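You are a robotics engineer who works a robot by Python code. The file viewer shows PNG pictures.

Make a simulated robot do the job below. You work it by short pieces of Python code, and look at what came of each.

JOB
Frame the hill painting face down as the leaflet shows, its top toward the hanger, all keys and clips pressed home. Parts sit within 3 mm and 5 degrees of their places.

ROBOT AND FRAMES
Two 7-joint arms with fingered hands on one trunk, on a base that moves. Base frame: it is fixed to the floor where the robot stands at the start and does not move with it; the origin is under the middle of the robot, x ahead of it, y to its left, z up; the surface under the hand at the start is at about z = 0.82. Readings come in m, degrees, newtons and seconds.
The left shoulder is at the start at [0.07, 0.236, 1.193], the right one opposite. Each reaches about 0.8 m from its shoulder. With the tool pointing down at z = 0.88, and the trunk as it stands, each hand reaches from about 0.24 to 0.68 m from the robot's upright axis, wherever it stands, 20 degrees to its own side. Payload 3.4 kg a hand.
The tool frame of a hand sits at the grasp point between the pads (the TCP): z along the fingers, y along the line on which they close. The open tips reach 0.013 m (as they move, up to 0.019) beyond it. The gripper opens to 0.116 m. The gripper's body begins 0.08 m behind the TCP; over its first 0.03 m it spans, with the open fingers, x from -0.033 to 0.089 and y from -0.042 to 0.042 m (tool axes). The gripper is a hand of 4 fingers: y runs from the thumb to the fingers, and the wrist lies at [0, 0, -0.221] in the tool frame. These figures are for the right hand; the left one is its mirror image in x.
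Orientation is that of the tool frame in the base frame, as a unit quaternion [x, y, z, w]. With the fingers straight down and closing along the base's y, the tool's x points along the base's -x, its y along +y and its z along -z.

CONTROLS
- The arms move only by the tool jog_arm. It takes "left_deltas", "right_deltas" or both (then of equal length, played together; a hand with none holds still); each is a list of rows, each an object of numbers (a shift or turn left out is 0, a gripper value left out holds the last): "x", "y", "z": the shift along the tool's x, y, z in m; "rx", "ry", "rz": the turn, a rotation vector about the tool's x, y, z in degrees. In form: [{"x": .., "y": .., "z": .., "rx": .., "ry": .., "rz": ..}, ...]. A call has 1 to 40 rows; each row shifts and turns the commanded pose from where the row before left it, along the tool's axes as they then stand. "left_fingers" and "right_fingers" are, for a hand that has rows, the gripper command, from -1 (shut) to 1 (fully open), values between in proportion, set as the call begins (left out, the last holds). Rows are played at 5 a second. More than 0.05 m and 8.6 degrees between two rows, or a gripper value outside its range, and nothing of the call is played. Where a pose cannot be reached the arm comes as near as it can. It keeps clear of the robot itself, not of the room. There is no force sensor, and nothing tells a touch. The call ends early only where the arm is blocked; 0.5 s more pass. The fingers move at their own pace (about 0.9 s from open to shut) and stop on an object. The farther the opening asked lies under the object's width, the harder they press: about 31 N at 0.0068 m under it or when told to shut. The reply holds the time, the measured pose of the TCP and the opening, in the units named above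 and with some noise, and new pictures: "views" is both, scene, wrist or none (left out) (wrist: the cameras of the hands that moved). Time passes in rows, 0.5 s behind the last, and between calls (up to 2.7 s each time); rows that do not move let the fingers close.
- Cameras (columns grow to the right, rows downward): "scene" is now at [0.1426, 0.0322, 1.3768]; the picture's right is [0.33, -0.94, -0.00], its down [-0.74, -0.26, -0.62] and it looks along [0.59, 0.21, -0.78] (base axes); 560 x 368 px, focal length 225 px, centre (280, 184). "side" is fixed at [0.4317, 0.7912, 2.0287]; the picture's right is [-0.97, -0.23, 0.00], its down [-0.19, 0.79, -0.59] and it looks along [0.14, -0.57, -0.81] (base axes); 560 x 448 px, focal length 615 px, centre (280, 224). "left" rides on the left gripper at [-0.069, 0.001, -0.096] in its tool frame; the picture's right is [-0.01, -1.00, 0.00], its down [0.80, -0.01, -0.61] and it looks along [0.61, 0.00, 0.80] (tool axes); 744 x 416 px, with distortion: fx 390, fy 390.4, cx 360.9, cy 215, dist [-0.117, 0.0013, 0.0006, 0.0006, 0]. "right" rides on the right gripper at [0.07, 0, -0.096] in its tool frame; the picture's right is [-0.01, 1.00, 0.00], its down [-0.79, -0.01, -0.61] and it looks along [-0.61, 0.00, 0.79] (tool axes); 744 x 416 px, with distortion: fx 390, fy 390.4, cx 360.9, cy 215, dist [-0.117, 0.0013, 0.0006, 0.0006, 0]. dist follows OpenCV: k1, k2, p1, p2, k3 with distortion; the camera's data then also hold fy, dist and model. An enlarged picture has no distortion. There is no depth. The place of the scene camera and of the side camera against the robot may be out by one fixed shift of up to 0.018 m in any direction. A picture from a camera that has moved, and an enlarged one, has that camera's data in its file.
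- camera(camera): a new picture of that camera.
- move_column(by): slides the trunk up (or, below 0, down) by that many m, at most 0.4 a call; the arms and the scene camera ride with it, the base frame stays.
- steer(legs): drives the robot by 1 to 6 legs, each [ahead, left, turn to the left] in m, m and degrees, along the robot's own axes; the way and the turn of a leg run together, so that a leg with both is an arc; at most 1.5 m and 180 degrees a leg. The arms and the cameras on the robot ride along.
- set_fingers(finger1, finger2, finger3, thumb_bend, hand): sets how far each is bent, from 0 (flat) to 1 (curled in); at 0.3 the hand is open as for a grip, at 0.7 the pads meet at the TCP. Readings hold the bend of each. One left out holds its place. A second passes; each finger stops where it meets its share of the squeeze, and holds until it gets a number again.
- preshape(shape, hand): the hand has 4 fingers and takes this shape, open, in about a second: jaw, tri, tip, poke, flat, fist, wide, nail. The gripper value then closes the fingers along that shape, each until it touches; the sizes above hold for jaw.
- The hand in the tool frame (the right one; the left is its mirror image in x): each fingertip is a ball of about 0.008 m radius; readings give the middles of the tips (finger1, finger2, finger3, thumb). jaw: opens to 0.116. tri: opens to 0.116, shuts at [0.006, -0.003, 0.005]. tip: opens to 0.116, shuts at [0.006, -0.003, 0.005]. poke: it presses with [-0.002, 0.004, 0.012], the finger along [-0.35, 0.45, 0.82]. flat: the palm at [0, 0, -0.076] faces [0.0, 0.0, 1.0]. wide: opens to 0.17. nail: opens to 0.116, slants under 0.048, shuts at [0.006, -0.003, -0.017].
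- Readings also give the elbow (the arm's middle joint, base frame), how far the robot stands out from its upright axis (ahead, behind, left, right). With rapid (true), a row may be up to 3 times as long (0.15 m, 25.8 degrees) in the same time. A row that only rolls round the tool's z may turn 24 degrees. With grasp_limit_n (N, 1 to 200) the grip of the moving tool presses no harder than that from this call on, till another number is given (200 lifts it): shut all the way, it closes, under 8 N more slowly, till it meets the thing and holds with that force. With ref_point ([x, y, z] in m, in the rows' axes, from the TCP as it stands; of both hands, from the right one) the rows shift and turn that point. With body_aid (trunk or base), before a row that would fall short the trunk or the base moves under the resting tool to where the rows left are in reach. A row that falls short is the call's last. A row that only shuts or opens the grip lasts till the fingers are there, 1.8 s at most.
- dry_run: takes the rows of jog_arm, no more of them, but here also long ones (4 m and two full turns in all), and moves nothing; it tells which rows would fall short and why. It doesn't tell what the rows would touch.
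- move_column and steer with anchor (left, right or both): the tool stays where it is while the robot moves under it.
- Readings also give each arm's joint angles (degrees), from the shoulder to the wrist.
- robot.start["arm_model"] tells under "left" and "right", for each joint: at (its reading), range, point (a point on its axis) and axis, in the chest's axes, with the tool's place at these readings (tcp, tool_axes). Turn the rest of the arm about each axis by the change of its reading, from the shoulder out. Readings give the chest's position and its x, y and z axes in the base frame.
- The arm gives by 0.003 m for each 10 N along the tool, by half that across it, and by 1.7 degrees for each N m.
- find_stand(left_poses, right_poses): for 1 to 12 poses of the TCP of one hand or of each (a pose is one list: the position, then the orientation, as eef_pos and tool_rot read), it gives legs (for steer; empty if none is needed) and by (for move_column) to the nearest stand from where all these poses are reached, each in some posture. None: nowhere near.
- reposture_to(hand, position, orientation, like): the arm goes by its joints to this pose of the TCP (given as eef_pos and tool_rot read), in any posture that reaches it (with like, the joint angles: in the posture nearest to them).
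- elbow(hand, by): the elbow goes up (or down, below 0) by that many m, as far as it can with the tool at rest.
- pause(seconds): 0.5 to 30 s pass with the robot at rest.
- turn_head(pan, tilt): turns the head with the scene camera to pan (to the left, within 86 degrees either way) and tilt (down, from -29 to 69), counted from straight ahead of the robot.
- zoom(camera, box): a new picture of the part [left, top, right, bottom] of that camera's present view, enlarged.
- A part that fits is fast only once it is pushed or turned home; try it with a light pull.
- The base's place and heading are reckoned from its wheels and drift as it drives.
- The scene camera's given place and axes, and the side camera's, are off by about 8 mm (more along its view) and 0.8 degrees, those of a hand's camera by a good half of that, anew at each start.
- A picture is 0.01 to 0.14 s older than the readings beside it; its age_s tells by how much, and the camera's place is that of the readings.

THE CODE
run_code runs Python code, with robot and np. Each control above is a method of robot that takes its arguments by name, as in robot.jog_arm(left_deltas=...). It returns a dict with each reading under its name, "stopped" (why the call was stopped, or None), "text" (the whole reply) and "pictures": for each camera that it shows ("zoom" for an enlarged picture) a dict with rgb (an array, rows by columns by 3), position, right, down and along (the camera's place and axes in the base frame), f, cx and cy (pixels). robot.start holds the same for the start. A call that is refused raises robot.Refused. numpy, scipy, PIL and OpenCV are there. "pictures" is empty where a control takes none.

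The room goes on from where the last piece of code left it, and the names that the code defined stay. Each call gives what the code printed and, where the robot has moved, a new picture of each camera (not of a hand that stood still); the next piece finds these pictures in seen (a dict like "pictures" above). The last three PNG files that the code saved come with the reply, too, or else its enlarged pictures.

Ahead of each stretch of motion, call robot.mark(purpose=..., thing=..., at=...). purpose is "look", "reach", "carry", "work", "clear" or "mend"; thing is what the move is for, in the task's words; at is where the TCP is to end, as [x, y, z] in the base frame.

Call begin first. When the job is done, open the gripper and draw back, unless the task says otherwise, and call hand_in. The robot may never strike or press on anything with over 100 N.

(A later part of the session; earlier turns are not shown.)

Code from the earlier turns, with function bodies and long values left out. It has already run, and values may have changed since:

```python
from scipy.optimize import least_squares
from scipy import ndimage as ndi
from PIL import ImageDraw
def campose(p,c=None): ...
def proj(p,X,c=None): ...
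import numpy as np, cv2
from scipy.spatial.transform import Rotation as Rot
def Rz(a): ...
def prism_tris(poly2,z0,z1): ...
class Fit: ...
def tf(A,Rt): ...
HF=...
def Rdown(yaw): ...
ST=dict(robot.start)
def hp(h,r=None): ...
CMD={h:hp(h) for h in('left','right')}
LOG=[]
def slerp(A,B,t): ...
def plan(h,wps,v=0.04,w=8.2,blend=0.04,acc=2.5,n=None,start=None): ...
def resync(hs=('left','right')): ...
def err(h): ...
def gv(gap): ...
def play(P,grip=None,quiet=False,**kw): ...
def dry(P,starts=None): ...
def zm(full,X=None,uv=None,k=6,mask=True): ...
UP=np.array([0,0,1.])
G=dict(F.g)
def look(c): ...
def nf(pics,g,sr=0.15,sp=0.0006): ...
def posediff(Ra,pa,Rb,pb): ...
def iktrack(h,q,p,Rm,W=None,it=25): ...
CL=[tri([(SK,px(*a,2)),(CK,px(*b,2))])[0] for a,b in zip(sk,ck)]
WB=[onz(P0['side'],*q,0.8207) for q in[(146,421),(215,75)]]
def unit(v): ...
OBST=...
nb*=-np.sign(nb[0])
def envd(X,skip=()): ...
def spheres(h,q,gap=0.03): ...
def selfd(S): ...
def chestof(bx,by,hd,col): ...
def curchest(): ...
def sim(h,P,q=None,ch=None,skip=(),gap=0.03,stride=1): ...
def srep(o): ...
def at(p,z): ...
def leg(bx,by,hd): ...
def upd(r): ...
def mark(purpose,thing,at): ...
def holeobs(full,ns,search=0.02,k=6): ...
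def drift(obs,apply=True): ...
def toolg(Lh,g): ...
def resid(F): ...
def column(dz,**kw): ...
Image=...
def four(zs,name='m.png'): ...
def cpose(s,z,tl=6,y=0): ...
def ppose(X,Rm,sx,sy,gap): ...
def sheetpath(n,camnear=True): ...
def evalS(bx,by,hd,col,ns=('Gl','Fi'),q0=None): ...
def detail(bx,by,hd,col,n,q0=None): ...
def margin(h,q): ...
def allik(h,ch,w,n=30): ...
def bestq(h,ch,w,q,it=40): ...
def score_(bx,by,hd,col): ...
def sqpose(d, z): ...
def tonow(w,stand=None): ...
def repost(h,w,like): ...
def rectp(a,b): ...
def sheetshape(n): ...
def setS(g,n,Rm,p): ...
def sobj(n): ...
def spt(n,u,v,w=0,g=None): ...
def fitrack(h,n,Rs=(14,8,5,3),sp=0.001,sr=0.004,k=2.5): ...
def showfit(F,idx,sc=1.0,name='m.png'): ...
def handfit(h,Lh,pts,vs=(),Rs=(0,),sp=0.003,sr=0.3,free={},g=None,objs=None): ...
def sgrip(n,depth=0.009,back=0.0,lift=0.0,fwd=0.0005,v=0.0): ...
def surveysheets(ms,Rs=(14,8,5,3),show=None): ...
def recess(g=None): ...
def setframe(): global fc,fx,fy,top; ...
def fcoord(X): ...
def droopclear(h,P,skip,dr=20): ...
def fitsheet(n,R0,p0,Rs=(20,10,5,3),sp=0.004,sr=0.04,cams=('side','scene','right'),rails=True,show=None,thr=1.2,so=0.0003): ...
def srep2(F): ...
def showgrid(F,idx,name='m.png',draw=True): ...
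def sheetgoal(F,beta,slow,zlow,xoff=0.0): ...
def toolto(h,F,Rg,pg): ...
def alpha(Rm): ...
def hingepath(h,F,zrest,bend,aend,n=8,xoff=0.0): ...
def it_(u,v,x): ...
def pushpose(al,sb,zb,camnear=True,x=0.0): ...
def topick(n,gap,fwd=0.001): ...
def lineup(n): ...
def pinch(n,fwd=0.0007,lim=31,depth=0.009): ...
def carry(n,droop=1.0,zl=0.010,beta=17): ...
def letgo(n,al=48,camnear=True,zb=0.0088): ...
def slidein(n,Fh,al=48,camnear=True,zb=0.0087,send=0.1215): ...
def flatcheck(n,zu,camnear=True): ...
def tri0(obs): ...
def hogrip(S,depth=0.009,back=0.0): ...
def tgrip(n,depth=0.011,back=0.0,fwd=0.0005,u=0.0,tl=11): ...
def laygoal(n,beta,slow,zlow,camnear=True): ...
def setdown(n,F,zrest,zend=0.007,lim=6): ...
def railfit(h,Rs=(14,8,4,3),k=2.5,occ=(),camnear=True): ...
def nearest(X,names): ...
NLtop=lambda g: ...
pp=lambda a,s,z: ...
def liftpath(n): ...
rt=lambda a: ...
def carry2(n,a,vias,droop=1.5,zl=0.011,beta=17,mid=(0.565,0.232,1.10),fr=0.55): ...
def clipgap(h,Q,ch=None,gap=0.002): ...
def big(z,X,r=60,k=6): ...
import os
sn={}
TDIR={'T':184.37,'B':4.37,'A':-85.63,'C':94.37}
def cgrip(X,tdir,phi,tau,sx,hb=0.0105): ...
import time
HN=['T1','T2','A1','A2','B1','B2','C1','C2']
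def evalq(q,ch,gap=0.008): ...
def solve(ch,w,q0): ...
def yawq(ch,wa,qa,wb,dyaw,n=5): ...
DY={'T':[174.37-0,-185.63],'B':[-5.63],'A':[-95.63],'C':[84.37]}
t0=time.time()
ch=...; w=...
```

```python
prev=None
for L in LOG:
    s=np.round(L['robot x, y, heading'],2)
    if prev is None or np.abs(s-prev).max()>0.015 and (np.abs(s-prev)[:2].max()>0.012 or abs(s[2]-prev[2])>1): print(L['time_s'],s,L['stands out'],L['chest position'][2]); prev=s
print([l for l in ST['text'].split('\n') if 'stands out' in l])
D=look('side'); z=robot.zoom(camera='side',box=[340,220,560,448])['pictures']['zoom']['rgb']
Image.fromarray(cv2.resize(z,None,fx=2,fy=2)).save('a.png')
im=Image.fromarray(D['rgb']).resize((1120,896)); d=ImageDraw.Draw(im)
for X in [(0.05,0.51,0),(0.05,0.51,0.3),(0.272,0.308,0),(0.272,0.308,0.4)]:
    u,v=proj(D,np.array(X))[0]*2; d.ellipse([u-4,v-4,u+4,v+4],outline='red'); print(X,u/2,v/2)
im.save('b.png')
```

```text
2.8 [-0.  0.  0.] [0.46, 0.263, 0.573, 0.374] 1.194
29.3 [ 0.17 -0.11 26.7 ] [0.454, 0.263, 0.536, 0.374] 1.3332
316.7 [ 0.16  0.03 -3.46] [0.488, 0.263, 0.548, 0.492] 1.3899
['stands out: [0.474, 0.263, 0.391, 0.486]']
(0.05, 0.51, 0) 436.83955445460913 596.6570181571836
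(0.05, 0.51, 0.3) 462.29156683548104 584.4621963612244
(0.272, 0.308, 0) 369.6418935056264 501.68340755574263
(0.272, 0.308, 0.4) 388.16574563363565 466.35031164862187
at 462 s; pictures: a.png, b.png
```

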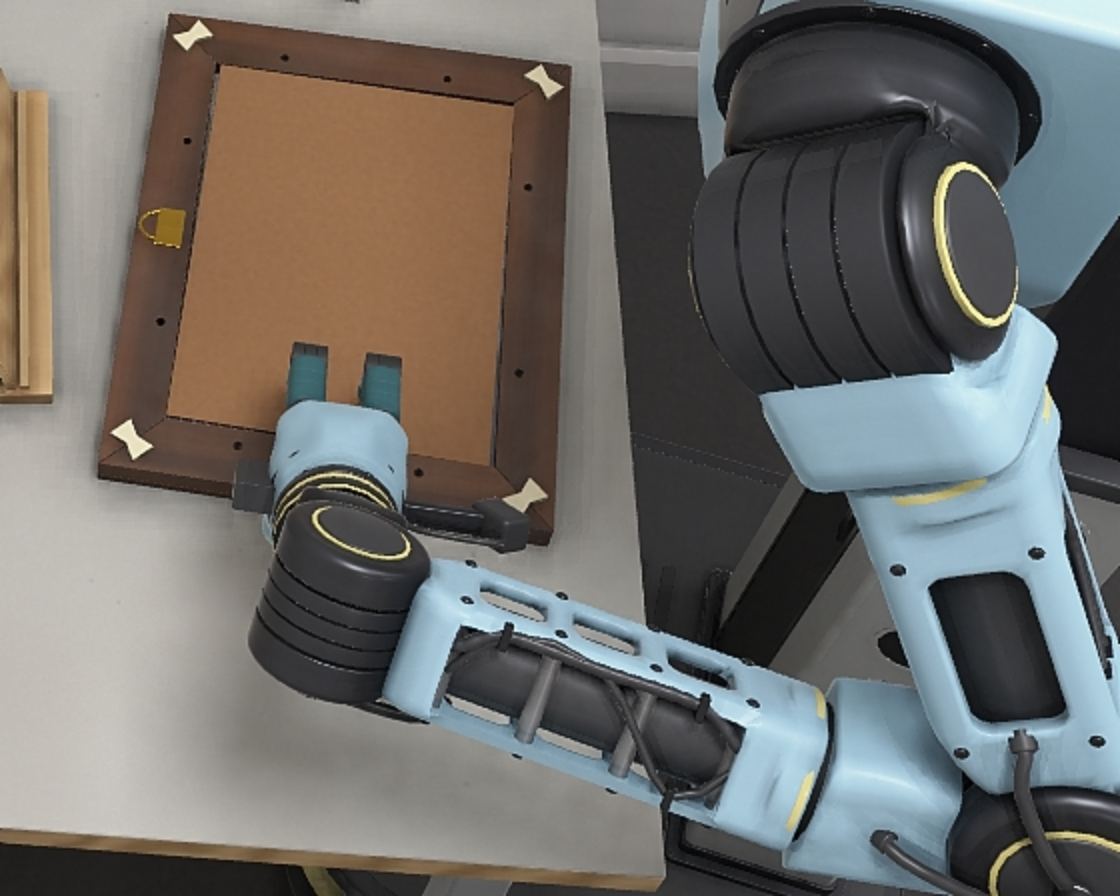

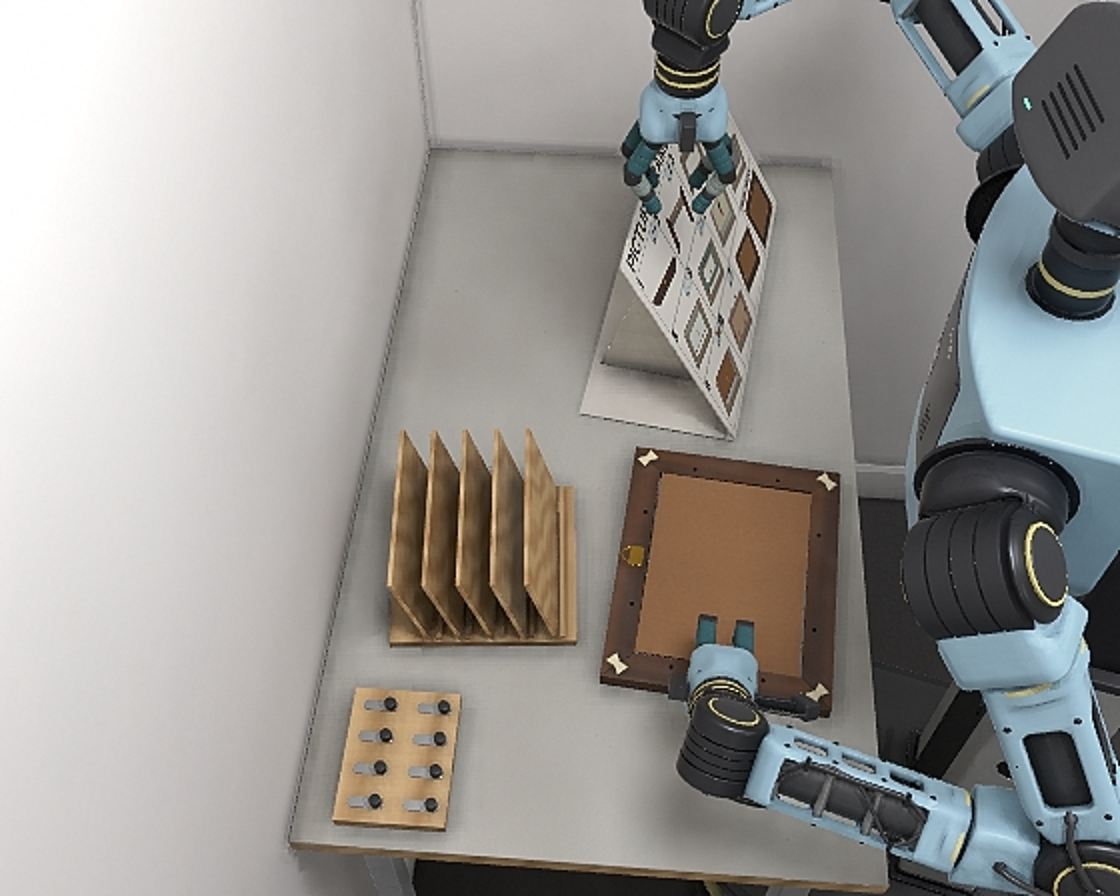

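```python
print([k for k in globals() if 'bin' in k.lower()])
for st in [(0.07,0.005,-22,0.13),(0.06,0.01,-25,0.15)]:
    ch=chestof(*st); print('STAND',st)
    for k,opts in [('T1',[(0,8),(0,4),(-20,10),(20,10)]),('T2',[(0,15),(0,10)]),('A1',[(0,15)]),('A2',[(0,15)]),('B1',[(0,15),(0,8),(-25,12),(25,12)]),('B2',[(0,15),(0,8),(-25,12),(25,12)]),('C1',[(0,8),(25,12),(-25,12)]),('C2',[(0,15),(0,8),(25,12)])]:
        for ph,ta in opts:
            w=cgrip(at(CL[5],0.836),10,ph,ta,-0.019); q,e=solve(ch,w,[20,40,-25,90,30,-84,-50])
            wb=cgrip(HF[k](G),TDIR[k[0]],ph,ta,-0.019); q2,e=yawq(ch,w,q,wb,DY[k[0]][0]); print('  ',k,ph,ta,round(e,4),q2.round(0),np.round(evalq(q2,ch)[:4],3),evalq(q2,ch)[4])
    for i in(0,3,4):
        for ta in(15,8):
            w=cgrip(at(CL[i],0.836),10,0,ta,-0.019); q,e=solve(ch,w,[20,40,-25,90,30,-84,-50]); print('  pick',i,ta,round(e,4),q.round(0),np.round(evalq(q,ch)[:4],3),evalq(q,ch)[4])
```

```text
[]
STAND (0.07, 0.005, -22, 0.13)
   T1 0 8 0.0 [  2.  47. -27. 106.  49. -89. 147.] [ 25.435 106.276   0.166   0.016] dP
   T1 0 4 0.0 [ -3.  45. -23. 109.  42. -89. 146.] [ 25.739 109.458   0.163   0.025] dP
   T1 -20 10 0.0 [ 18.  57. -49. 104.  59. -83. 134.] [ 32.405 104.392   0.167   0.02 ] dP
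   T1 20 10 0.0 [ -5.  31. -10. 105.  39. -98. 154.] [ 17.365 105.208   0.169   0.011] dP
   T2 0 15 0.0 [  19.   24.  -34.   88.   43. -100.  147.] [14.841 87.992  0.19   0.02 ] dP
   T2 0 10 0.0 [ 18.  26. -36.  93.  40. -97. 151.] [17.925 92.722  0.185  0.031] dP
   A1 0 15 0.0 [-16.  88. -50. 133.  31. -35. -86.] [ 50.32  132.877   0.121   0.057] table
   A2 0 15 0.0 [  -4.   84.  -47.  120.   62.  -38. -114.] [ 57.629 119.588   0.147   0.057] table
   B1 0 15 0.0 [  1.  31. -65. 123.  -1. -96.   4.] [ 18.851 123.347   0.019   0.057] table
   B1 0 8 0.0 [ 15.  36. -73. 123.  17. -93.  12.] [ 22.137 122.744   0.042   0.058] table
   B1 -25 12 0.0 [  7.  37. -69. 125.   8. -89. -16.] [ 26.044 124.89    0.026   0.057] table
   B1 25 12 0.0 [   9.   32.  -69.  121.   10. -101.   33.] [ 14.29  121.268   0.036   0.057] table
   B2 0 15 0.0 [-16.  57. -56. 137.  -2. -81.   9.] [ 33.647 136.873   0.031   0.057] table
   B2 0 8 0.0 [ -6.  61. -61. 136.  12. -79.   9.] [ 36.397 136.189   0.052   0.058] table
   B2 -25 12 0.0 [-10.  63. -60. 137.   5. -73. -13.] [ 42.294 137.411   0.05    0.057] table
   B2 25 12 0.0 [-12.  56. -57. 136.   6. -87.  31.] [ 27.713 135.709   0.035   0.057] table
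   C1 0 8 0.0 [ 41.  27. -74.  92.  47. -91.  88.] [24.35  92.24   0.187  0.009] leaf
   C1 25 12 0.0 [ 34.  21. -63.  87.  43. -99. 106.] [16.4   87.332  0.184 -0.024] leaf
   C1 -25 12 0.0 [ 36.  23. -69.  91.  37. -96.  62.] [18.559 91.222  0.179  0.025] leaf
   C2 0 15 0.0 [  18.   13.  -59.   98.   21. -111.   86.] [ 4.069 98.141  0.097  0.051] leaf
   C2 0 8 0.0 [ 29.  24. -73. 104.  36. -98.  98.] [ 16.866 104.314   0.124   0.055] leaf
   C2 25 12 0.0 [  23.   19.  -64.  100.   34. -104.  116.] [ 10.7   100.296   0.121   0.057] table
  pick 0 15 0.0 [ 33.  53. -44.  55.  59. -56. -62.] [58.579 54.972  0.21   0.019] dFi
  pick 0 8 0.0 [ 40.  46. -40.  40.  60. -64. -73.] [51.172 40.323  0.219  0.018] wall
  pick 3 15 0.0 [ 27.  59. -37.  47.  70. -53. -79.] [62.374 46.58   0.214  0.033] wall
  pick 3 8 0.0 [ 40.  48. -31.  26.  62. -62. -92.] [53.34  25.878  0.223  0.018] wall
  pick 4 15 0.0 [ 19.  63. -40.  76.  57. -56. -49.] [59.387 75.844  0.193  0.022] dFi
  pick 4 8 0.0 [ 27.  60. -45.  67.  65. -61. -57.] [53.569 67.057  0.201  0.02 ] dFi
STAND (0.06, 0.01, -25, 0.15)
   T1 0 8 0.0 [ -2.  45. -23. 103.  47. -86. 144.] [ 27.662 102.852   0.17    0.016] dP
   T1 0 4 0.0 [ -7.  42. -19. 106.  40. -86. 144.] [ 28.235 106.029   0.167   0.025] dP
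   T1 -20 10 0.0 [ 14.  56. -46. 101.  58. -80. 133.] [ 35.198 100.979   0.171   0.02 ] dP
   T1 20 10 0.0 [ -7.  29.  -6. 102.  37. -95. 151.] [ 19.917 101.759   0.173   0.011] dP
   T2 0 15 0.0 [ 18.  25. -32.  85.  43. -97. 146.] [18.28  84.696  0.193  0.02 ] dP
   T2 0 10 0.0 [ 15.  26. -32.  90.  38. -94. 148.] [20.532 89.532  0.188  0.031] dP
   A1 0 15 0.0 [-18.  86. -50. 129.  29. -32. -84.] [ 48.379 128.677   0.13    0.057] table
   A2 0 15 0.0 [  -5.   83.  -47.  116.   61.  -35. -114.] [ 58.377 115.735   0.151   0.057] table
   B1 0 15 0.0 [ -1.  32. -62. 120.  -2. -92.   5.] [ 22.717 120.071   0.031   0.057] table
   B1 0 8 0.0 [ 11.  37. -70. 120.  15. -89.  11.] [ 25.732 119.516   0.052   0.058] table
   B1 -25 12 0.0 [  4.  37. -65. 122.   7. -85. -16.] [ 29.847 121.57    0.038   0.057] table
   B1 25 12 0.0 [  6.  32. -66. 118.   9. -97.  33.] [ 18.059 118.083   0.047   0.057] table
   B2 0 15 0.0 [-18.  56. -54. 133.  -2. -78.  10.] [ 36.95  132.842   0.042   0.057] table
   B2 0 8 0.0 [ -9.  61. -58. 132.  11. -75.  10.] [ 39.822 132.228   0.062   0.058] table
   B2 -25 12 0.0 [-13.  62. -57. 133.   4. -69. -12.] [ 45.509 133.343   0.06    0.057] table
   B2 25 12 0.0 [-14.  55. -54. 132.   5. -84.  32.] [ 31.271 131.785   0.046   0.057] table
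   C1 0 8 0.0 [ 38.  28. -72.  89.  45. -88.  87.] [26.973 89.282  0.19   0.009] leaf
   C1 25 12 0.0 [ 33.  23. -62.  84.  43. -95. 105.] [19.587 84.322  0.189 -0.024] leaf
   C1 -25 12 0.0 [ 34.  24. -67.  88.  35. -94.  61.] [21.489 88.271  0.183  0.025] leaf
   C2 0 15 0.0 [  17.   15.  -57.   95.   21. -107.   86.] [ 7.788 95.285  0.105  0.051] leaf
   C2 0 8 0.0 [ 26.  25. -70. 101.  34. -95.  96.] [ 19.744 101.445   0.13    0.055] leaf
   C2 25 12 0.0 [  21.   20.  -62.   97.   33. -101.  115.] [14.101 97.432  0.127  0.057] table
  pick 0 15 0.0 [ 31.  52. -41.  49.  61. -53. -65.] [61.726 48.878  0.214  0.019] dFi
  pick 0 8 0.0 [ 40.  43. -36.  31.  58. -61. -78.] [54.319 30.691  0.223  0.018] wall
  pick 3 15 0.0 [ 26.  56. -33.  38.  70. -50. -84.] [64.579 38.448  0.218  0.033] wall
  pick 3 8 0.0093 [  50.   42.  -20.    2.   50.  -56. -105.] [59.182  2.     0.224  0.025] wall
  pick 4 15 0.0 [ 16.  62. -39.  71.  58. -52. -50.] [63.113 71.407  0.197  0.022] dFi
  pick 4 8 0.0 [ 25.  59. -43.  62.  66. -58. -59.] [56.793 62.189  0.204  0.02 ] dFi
at 462 s; pictures: none, as the robot has not moved
```

```python
STAND=(0.07,0.005,-22,0.13)
# clearance of both arms while the base moves
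for t in np.linspace(0,1,5):
    x0,y0,h0=ST['robot x, y, heading']; ch=chestof(x0+(STAND[0]-x0)*t,y0+(STAND[1]-y0)*t,h0+(STAND[2]-h0)*t,0.13); out={}
    for h in('left','right'):
        S=spheres(h,np.array(ST[h+'_joint angles']),0.03); X=S[:,:3]@ch[1].T+ch[0]; D={k:(d-S[:,3]).min() for k,d in envd(X).items()}; k=min(D,key=D.get); out[h]=(k,round(D[k],3))
    print(t,out)
w=cgrip(at(CL[4],0.836),10,-20,12,-0.019)
mark('reach','clip',w[0]); column(0.09)
upd(robot.steer(legs=[leg(*STAND[:3])])); resync(); print(ST['robot x, y, heading'],ST['chest position'],ST['time_s'])
drift(holeobs(look('scene'),HN)+holeobs(look('right'),HN)); print(ST['robot x, y, heading'])
```

```text
0.0 {'left': ('table', np.float64(0.109)), 'right': ('leaf', np.float64(0.155))}
0.25 {'left': ('table', np.float64(0.109)), 'right': ('wallR', np.float64(0.156))}
0.5 {'left': ('table', np.float64(0.109)), 'right': ('wallR', np.float64(0.147))}
0.75 {'left': ('table', np.float64(0.109)), 'right': ('wallR', np.float64(0.14))}
1.0 {'left': ('table', np.float64(0.109)), 'right': ('wallR', np.float64(0.137))}
column 0.09 chest moved 89.6 dq {'left': [0.0, 0.0, -0.1, -0.1, -0.1, 0.0, 0.0], 'right': [0.7, -0.1, -0.8, -0.1, 0.3, 0.4, -0.1]} t 464.0
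[np.float64(0.06441961653855903), np.float64(0.004922998191483417), np.float64(-22.059382576522175)] [0.0695 0.0062 1.321 ] 465.6
drift [0.4983 1.3512] -0.48697180002976553 [('sc', 'T1', -0.6, -0.1), ('sc', 'T2', -0.6, -0.1), ('sc', 'A1', -0.5, -0.2), ('sc', 'B1', -0.5, -0.2), ('sc', 'C1', -0.5, 0.0), ('sc', 'C2', -0.4, -0.0), ('ri', 'T2', 0.6, -0.2), ('ri', 'A2', 0.3, 0.1), ('ri', 'B1', 0.5, 0.1), ('ri', 'B2', 0.5, 0.4), ('ri', 'C1', 0.8, 0.0), ('ri', 'C2', 0.5, 0.2)]
[np.float64(0.06495738547156056), np.float64(0.005726527248002012), np.float64(-22.546354376551943)]
at 466 s; pictures: scene, right, left, side, t.png
```

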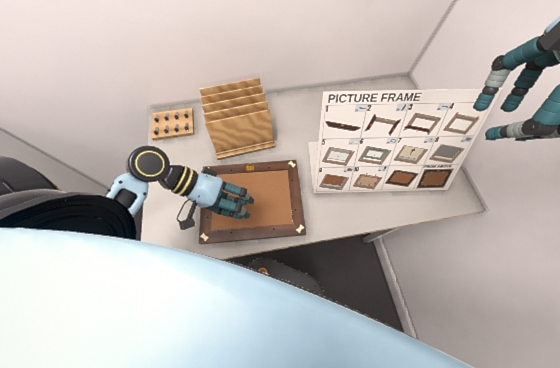

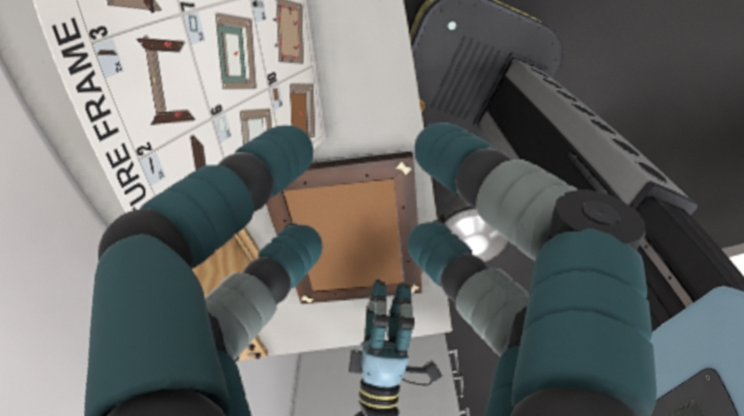

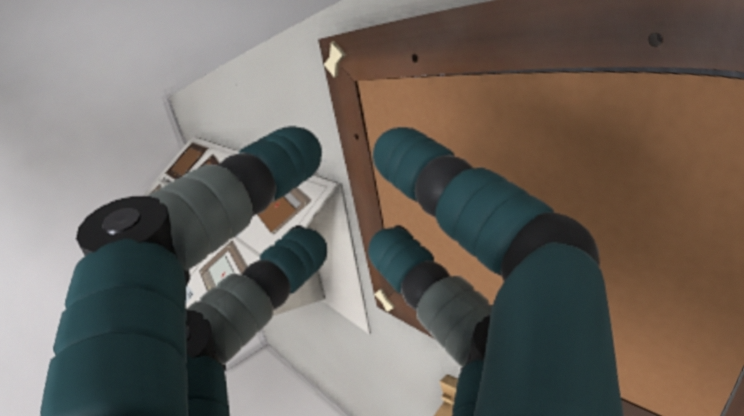

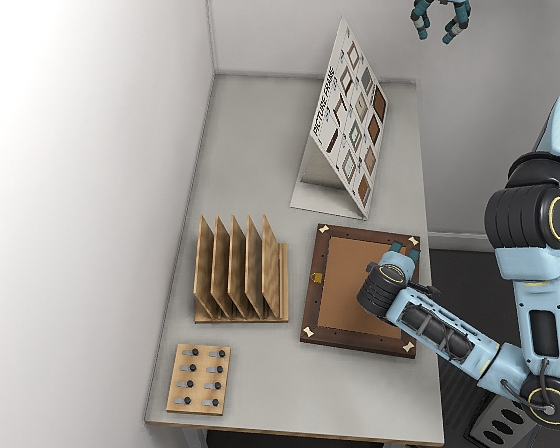

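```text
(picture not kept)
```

```python
z1=robot.zoom(camera='scene',box=[380,150,473,211])['pictures']['zoom']['rgb']; z2=robot.zoom(camera='scene',box=[325,150,418,211])['pictures']['zoom']['rgb']
four([cv2.resize(z1[60:310,60:474],None,fx=1.8,fy=1.8,interpolation=cv2.INTER_CUBIC),cv2.resize(z2[80:330,100:514],None,fx=1.8,fy=1.8,interpolation=cv2.INTER_CUBIC)])
PH,TAU,SX=-20,12,-0.019; ZB=0.836
def hoverpick(i,dz=0.022): return cgrip(at(CL[i],ZB),CDIR[i],PH,TAU,SX,hb=0.0105+dz)
CDIR=[9.7]*8
p,Rm=CMD['left']; w=hoverpick(4); print(p,w[0])
m=(np.array([0.52,0.24,0.95]),slerp(Rm,w[1],0.55))
P=plan('left',[m,(w[0]+[-0.02,0,0.025],w[1]),w],v=0.045,blend=0.05); o=sim('left',P,gap=0.018); print(len(P),srep(o),dry({'left':P})); print(o['Q'].round(0))
```

```text
[0.3602 0.0682 0.9527] [0.695  0.2936 0.8773]
13 ({'e': 0.0, 'lim': 10.947, 'dP': 0.023, 'dGl': 0.016, 'dBk': 0.016, 'dM': 0.012, 'dFi': 0.028, 'wall': 0.077, 'table': 0.075}, [10.0, 45.0, -3.0, 75.0, 44.0, -75.0, -87.0]) every row is in reach
[[-42.  19.  16. 133.  71. -84. -81.]
 [-41.  21.  19. 132.  71. -86. -80.]
 [-39.  24.  23. 130.  71. -87. -80.]
 [-36.  27.  26. 127.  71. -89. -80.]
 [-34.  31.  28. 124.  70. -90. -80.]
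 [-31.  34.  29. 120.  68. -90. -82.]
 [-28.  38.  28. 115.  65. -90. -82.]
 [-22.  42.  24. 109.  61. -87. -82.]
 [-15.  45.  17. 102.  57. -84. -82.]
 [ -7.  47.  10.  94.  52. -81. -82.]
 [  2.  47.   2.  85.  47. -78. -83.]
 [  8.  45.  -2.  77.  44. -76. -86.]
 [ 10.  45.  -3.  75.  44. -75. -87.]]
at 466 s; pictures: scene, side, m.png
```

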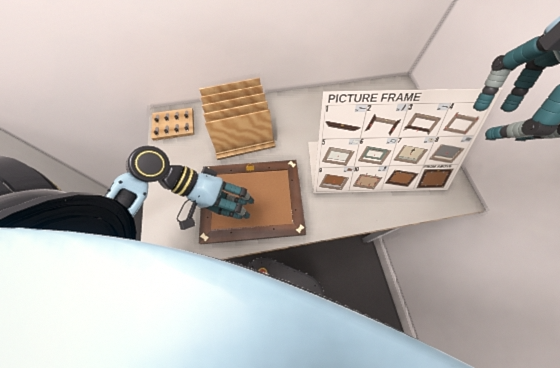

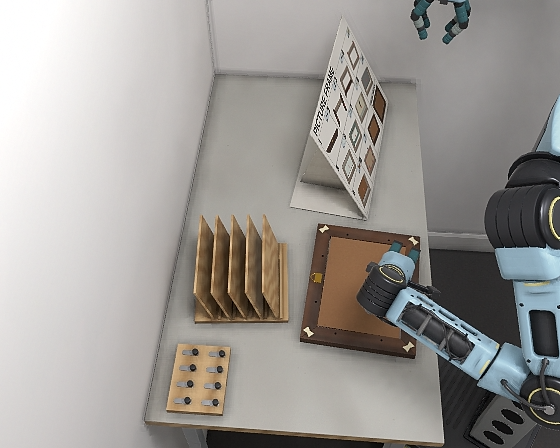

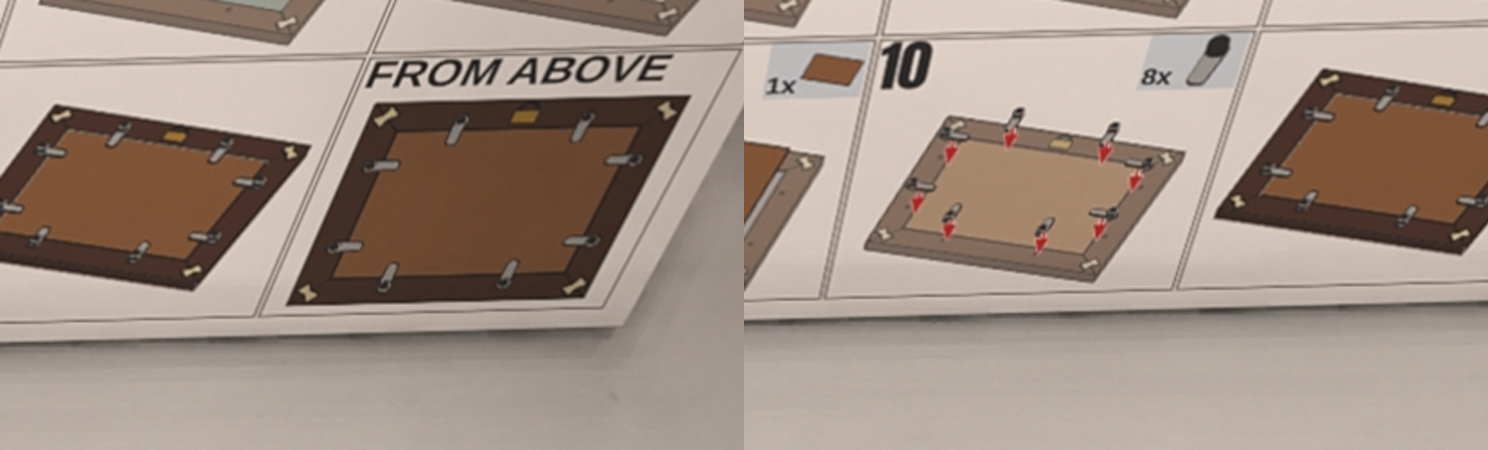

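```python
w=hoverpick(4,0.017); m=(np.array([0.53,0.285,0.95]),slerp(Rm,w[1],0.6))
P=plan('left',[m,(w[0]+[-0.02,0.012,0.025],w[1]),w],v=0.045,blend=0.05); o=sim('left',P,gap=0.018); print(len(P),srep(o),dry({'left':P}))
play({'left':P+[P[-1]]},{'left':gv(0.018)},quiet=True,grasp_limit_n=20); print(err('left'),ST['left_fingertips'],ST['left_joint angles'],ST['time_s'])
Ll=look('left'); X=at(CL[4],0.842)
zs=[zm(Ll,X+[0.008,0,0],k=3.5,mask=False),zm(Ll,at(CL[5],0.842)+[0.008,0,0],k=3.5,mask=False),zm(look('side'),X,mask=False),zm(look('scene'),X,mask=False)]; four(zs)
```

```text
13 ({'e': 0.0, 'lim': 10.946, 'dP': 0.046, 'dGl': 0.035, 'dBk': 0.026, 'dM': 0.012, 'dFi': 0.028, 'wall': 0.077, 'table': 0.07}, [10.0, 45.0, -4.0, 74.0, 45.0, -73.0, -87.0]) every row is in reach
(array([-0.693 ,  2.848 ,  2.8589]), array([0.0707, 0.2403, 0.0259])) [[-0.0193, 0.0173, 0.0049], [0.019, 0.0171, 0.0041], [0.019, -0.017, 0.0052], [-0.0195, -0.0171, 0.0041]] [9.5, 45.2, -3.5, 74.3, 44.5, -73.9, -86.6] 468.7
at 469 s; pictures: scene, left, side, t.png, m.png
```

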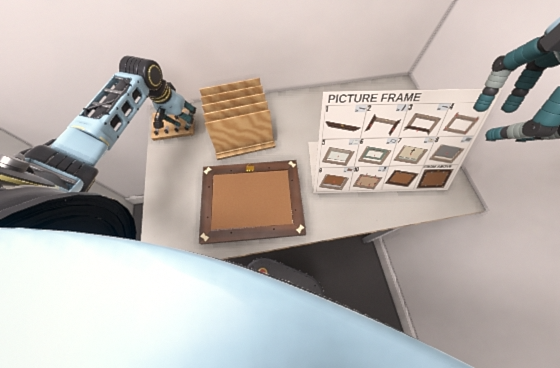

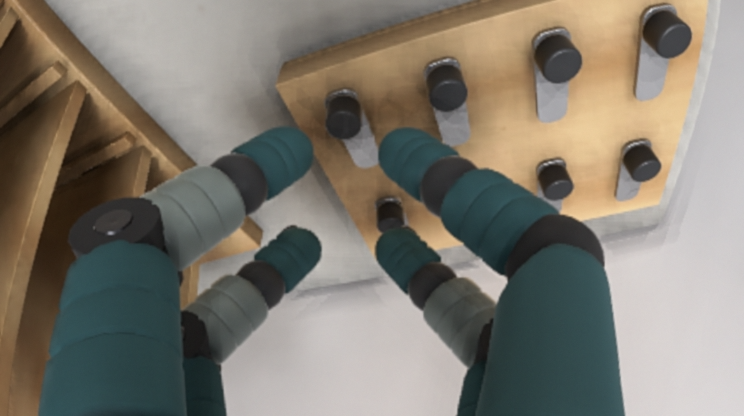

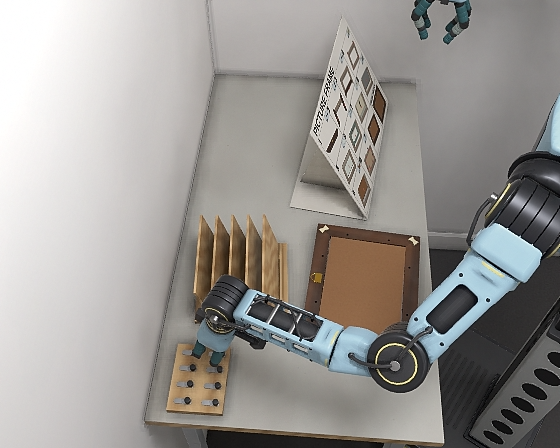

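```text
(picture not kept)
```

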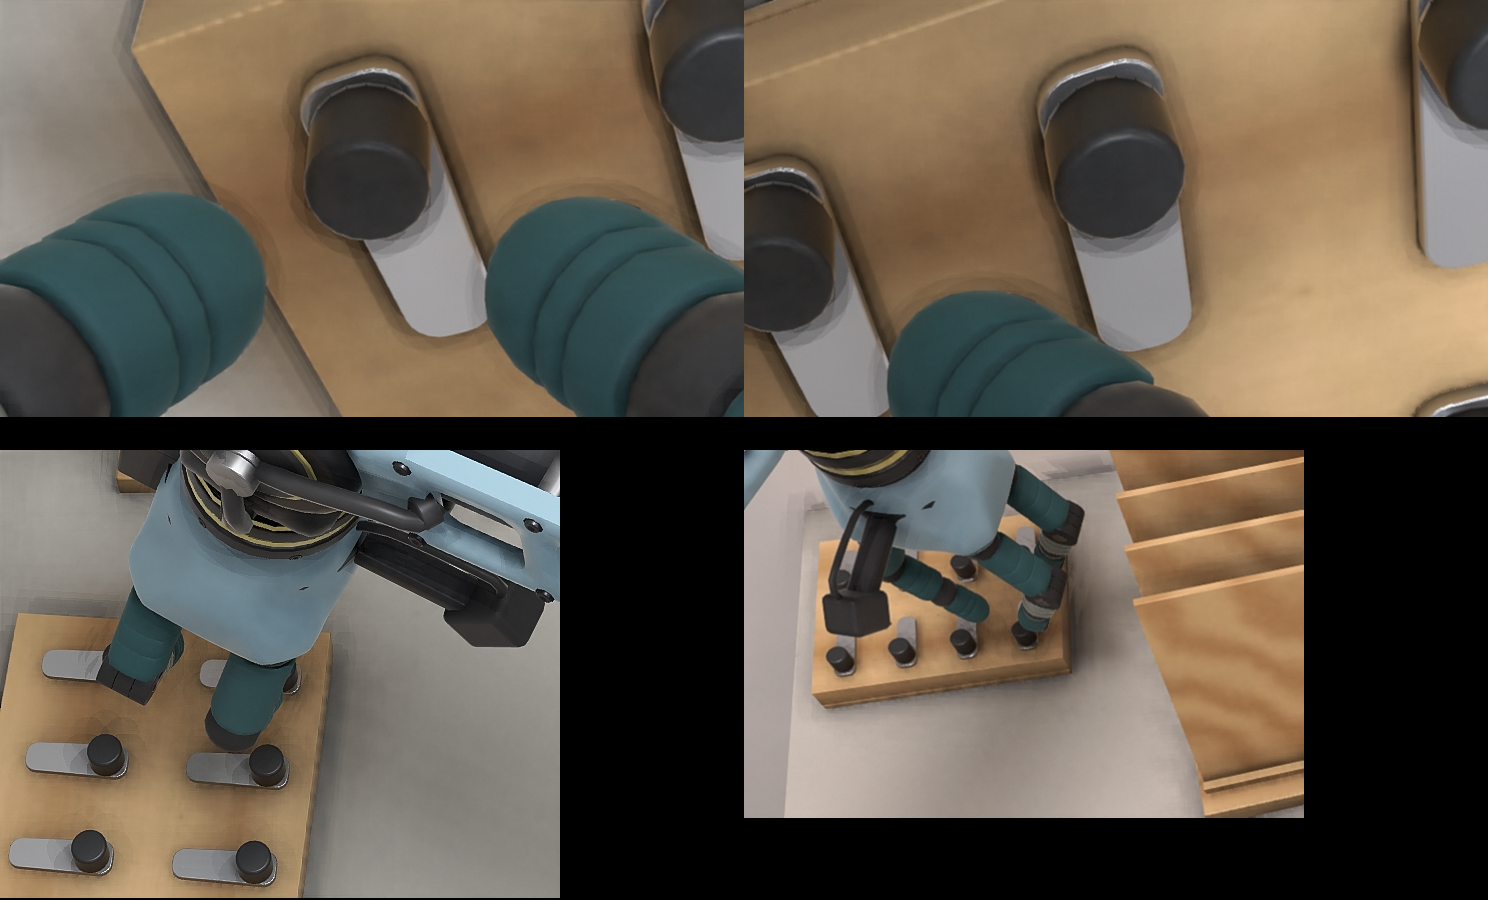

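```python
from scipy.spatial import ConvexHull
G.update(cKr=0.006,cKh=0.0125,cKf=0.001,cK0=0.0015,cPr=0.008,cPf=0.029,cPw=0.006,cPc=0.0045,cPt=0.002,cPe=0.0006,cGr=0.0022,cGl=0.010,cGf=0.0008)
def circ(r,n): a=np.arange(n)*2*np.pi/n; return r*(1+np.pi**2/(3*n*n))*np.c_[np.cos(a),np.sin(a)]
def rrect(r0,r1,w,c,n=4):
    out=[]
    for k,(x,y) in enumerate([(r1-c,w-c),(-r0+c,w-c),(-r0+c,-w+c),(r1-c,-w+c)]):
        a=k*np.pi/2+np.linspace(0,np.pi/2,n+1); out+=list(np.c_[x+c*np.cos(a),y+c*np.sin(a)])
    return np.array(out)
def ring2(P,z0,z1): return np.r_[np.c_[P,np.full(len(P),z0)],np.c_[P,np.full(len(P),z1)]]
def cparts(g):
    f,e,h=g['cKf'],g['cPe'],g['cGf']
    return {'knob':(ring2(circ(g['cKr']-f,20),g['cK0']+f,g['cKh']-f),f),'plate':(ring2(rrect(g['cPr']-e,g['cPf']-e,g['cPw']-e,g['cPc']-e),e,g['cPt']-e),e),'peg':(ring2(circ(g['cGr']-h,10),-g['cGl']+h,0.0),h)}
def clipshape(o,parts=('knob','plate'),g=None):
    """outline of the clip as seen from o (clip axes)"""
    cp=cparts(g or G); H={}
    for k in parts:
        V,f=cp[k]; c=V.mean(0); d=unit(c-o); a=unit(np.cross(d,[0,0,1.])); b=np.cross(d,a); W=V-o; hv=ConvexHull(np.c_[W@a,W@b]/(W@d)[:,None]).vertices; I,J=hv,np.roll(hv,-1)
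        N=np.cross(V[J]-V[I],(V[I]+V[J])/2-o); N/=np.linalg.norm(N,axis=1)[:,None]; N*=np.sign(((V[I]-c)*N).sum(1))[:,None]; H[k]=(I,J,N)
    def E(g):
        cp=cparts(g); return np.concatenate([np.stack([cp[k][0][I]+N*cp[k][1],cp[k][0][J]+N*cp[k][1]],1) for k,(I,J,N) in H.items()])
    g0=g or G; T=np.r_[prism_tris(circ(g0['cKr']+0.0001,10)*0.97,g0['cPt'],g0['cKh']-0.0002),prism_tris(rrect(g0['cPr']-0.0003,g0['cPf']-0.0003,g0['cPw']-0.0003,g0['cPc'],2),0.0003,g0['cPt']-0.0003)]
    return E,(lambda g:T)
def cpos(g,i):
    R_=Rz(g['cbt']); p=np.array([g['cbx'],g['cby'],ZB])+R_@[0.055*(i<4)+g.get(f'c{i}x',0),0.034*(i%4)+g.get(f'c{i}y',0),0]; return Rz(g['cbt']+g.get(f'c{i}t',0)),p
r=least_squares(lambda x:np.concatenate([(cpos(dict(cbx=x[0],cby=x[1],cbt=x[2]),i)[1]-CL[i])[:2] for i in range(8)]),[0.678,0.297,0.17]); print(r.x,np.degrees(r.x[2]),(r.fun*1000).round(2))
G.update(cbx=r.x[0],cby=r.x[1],cbt=r.x[2]); G.update({f'c{i}{a}':0. for i in range(8) for a in 'xyt'})
def cobjs(ids,o,g):
    ob={}
    for i in ids:
        R_,p_=cpos(g,i); sh=clipshape(R_.T@(o-p_),g=g); ob[f'c{i}']=((lambda g,sh=sh,i=i:tf(sh[0](g),cpos(g,i))),(lambda g,sh=sh,i=i:tf(sh[1](g),cpos(g,i))))
    return ob
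def fmask(z,dil=6):
    im=z['rgb'].astype(int); m=(im[...,1]-im[...,0]>12)&(im[...,2]-im[...,0]>12); m=ndi.binary_opening(m,iterations=3); z['mask']=ndi.binary_dilation(m,iterations=dil); return z
ids=[4,5,6,7,2,3]; vs=[(fmask(zm(Ll,cpos(G,i)[1]+[0.008,0,0.005],k=4,mask=False)),[f'c{i}']) for i in ids]
g=dict(G); fr=nf([Ll],g,0.3,0.003); F=Fit(g,fr,cobjs(ids,campose(Ll)[0],g),vs); F.run((40,25,14,8),step=8)
g=F.g; fr.update({k:0.001 for k in ['cKr','cKh','cK0','cPr','cPf','cPw','cPc','cPt']}); fr.update(cKf=0.0004,cPe=0.0002); fr.update({f'c{i}{a}':(0.0001 if a!='t' else 0.01) for i in ids for a in 'xyt'})
F=Fit(g,fr,cobjs(ids,campose(Ll)[0],g),vs,prior={k:0. for k in fr if k[0]=='n'}); F.run((10,6,4,3),step=6)
print({k:round(F.g[k]*1000,2) for k in fr if k[:2] in('cK','cP')},{k:round(F.sd[k]*1000,2) for k in fr if k[:2] in('cK','cP')}); print([round(np.degrees(F.g[f'c{i}t']),2) for i in ids],resid(F))
t,Rt=toolg(Ll,F.g); print('true-cmd',*posediff(CMD['left'][1],CMD['left'][0],Rt,t),'true-read',*posediff(hp('left')[1],hp('left')[0],Rt,t))
four([np.array(F.draw(z,n,scale=1)) for z,n in vs])
```

```text
[0.6777 0.2967 0.1686] 9.65823992699492 [ 0.06 -0.07 -0.06  0.08 -0.05  0.    0.05  0.05  0.03 -0.05 -0.08 -0.07  0.02  0.09  0.04 -0.03]
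{'cKr': 5.91, 'cKh': 12.53, 'cK0': 1.3, 'cPr': 7.35, 'cPf': 28.42, 'cPw': 5.41, 'cPc': 4.33, 'cPt': 2.97, 'cKf': 0.94, 'cPe': 0.58} {'cKr': np.float64(0.03), 'cKh': np.float64(0.27), 'cK0': np.float64(0.28), 'cPr': np.float64(0.16), 'cPf': np.float64(0.2), 'cPw': np.float64(0.05), 'cPc': np.float64(0.21), 'cPt': np.float64(0.34), 'cKf': np.float64(0.28), 'cPe': np.float64(0.19)}
[np.float64(-0.04), np.float64(0.03), np.float64(-0.02), np.float64(0.2), np.float64(-0.14), np.float64(0.06)] [('le', 'c4', 97, 0.69), ('le', 'c5', 118, 0.51), ('le', 'c6', 106, 0.46), ('le', 'c7', 86, 0.31), ('le', 'c2', 50, 0.52), ('le', 'c3', 70, 0.22)]
true-cmd [-2.99  2.09  2.12] [0.12 0.26 0.03] true-read [-2.3  -0.76 -0.73] [0.05 0.02 0.01]
at 469 s; pictures: t.png, m.png
```

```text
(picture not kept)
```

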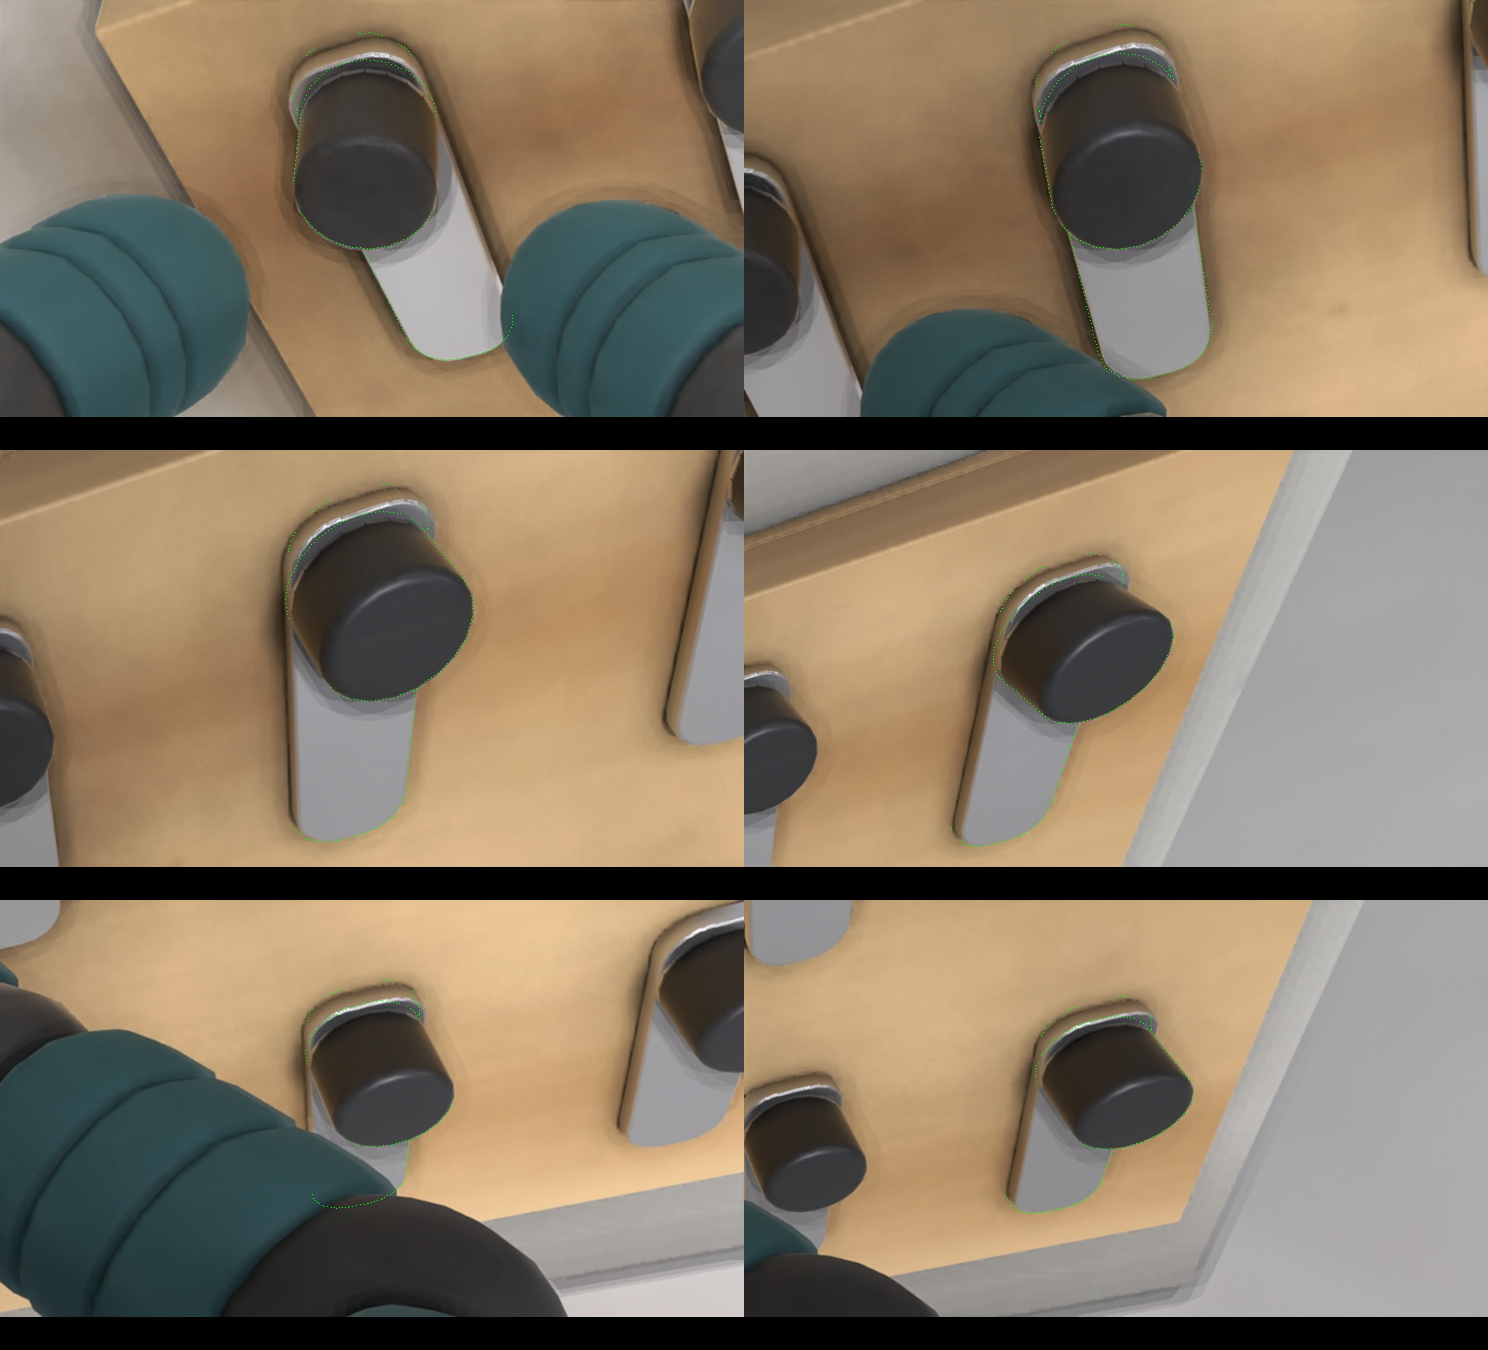

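```python
g=dict(F.g); g.update(cK0=0.0026,cPt=0.0025,cPr=0.0075,cPf=0.0285,cPw=0.0055,cKr=0.006,cKh=0.0125,cKf=0.001,cPe=0.0005)
fr.update({k:0.0004 for k in ['cKr','cKh','cK0','cPr','cPf','cPw','cPc','cPt']})
F=Fit(g,fr,cobjs(ids,campose(Ll)[0],g),vs,prior={k:0. for k in fr if k[0]=='n'}); F.run((5,4,3,2),step=5)
print({k:round(F.g[k]*1000,2) for k in fr if k[:2] in('cK','cP')}); print([round(np.degrees(F.g[f'c{i}t']),2) for i in ids],resid(F))
t,Rt=toolg(Ll,F.g); print('true-cmd',*posediff(CMD['left'][1],CMD['left'][0],Rt,t),'true-read',*posediff(hp('left')[1],hp('left')[0],Rt,t))
ims=[np.array(F.draw(z,n,scale=2.2))[40:870,480:1180] for z,n in vs[:3]]; Image.fromarray(np.concatenate(ims,1)).save('a.png')
```

```text
{'cKr': 5.92, 'cKh': 12.44, 'cK0': 2.56, 'cPr': 7.06, 'cPf': 28.47, 'cPw': 5.47, 'cPc': 4.02, 'cPt': 2.53, 'cKf': 1.26, 'cPe': 0.52}
[np.float64(0.01), np.float64(-0.23), np.float64(0.04), np.float64(0.32), np.float64(-0.14), np.float64(0.24)] [('le', 'c4', 125, 0.4), ('le', 'c5', 126, 0.48), ('le', 'c6', 148, 0.33), ('le', 'c7', 131, 0.34), ('le', 'c2', 71, 0.41), ('le', 'c3', 106, 0.32)]
true-cmd [-3.05  2.06  1.87] [0.14 0.24 0.03] true-read [-2.36 -0.79 -0.98] [ 0.07 -0.    0.  ]
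at 469 s; pictures: none, as the robot has not moved
```

```python
print([i.shape for i in ims],os.getcwd()); Image.fromarray(np.concatenate(ims,1)).save('c.png')
```

```text
[(830, 700, 3), (830, 700, 3), (830, 700, 3)] /workdir/runs/start0
at 469 s; pictures: none, as the robot has not moved
```

```python
Image.fromarray(np.concatenate([i[:,60:660] for i in ims],1)).save('c.png')
```

```text
at 469 s; pictures: c.png
```

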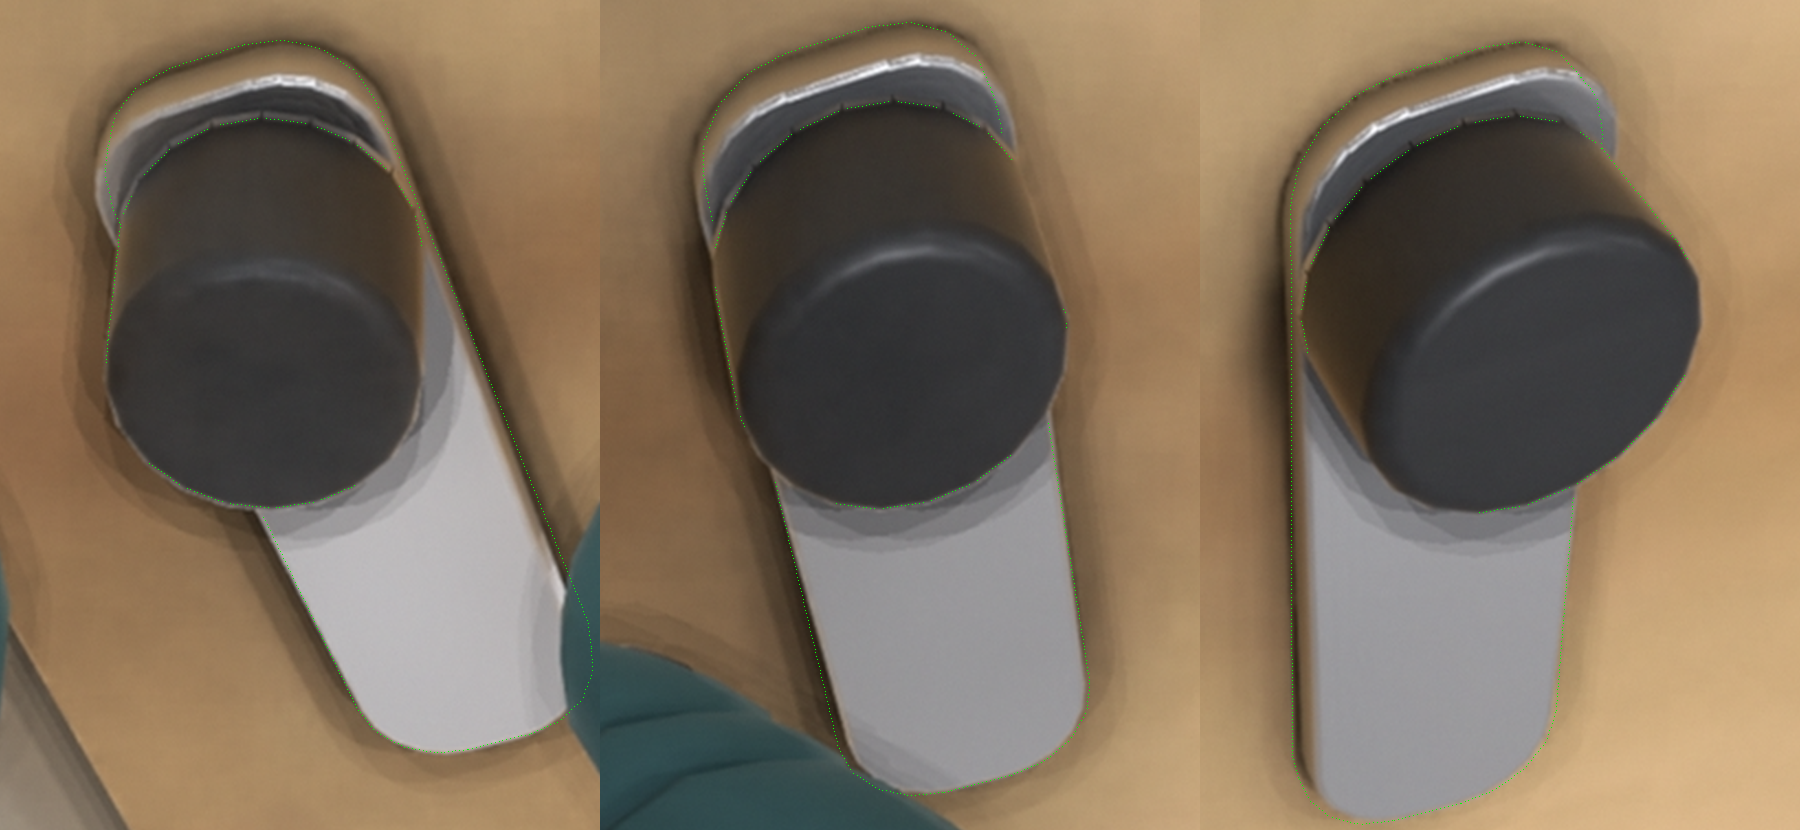

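```python
def rrect2(r0,r1,w0,w1,c0,c1,n=4):
    out=[]
    for k,(x,y,c) in enumerate([(r1-c1,w1-c1,c1),(-r0+c0,w0-c0,c0),(-r0+c0,-w0+c0,c0),(r1-c1,-w1+c1,c1)]):
        a=k*np.pi/2+np.linspace(0,np.pi/2,n+1); out+=list(np.c_[x+c*np.cos(a),y+c*np.sin(a)])
    return np.array(out)
def cparts(g):
    f,e,h=g['cKf'],g['cPe'],g['cGf']
    return {'knob':(ring2(circ(g['cKr']-f,20),g['cK0']+f,g['cKh']-f),f),'plate':(ring2(rrect2(g['cPr']-e,g['cPf']-e,g['cPv']-e,g['cPw']-e,g['cPd']-e,g['cPc']-e),g['cP0']+e,g['cPt']-e),e),'peg':(ring2(circ(g['cGr']-h,10),-g['cGl']+h,0.0),h)}
g=dict(F.g); g.update(cPv=0.006,cPd=0.004,cPw=0.0057,cP0=0.0003); G.update(cPv=0.006,cPd=0.004,cP0=0.0003); fr.update(cPv=0.0004,cPd=0.0008,cP0=0.0004)
F=Fit(g,fr,cobjs(ids,campose(Ll)[0],g),vs,prior={k:0. for k in fr if k[0]=='n'}); F.run((5,4,3,2),step=5)
print({k:round(F.g[k]*1000,2) for k in fr if k[:2] in('cK','cP')}); print([round(np.degrees(F.g[f'c{i}t']),2) for i in ids],resid(F))
t,Rt=toolg(Ll,F.g); print('true-cmd',*posediff(CMD['left'][1],CMD['left'][0],Rt,t),'true-read',*posediff(hp('left')[1],hp('left')[0],Rt,t))
ims=[np.array(F.draw(z,n,scale=2.2))[40:870,540:1140] for z,n in vs[:3]]; Image.fromarray(np.concatenate(ims,1)).save('a.png')
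```

```text
{'cKr': 5.91, 'cKh': 12.49, 'cK0': 2.51, 'cPr': 6.95, 'cPf': 28.19, 'cPw': 5.16, 'cPc': 4.01, 'cPt': 2.81, 'cKf': 1.33, 'cPe': 0.35, 'cPv': 5.91, 'cPd': 3.94, 'cP0': 0.02}
[np.float64(-0.14), np.float64(0.04), np.float64(-0.03), np.float64(0.12), np.float64(-0.03), np.float64(0.08)] [('le', 'c4', 148, 0.4), ('le', 'c5', 159, 0.33), ('le', 'c6', 160, 0.42), ('le', 'c7', 143, 0.19), ('le', 'c2', 100, 0.42), ('le', 'c3', 109, 0.15)]
true-cmd [-3.07  2.09  1.89] [0.11 0.18 0.03] true-read [-2.38 -0.76 -0.97] [ 0.04 -0.06  0.  ]
at 469 s; pictures: a.png
```

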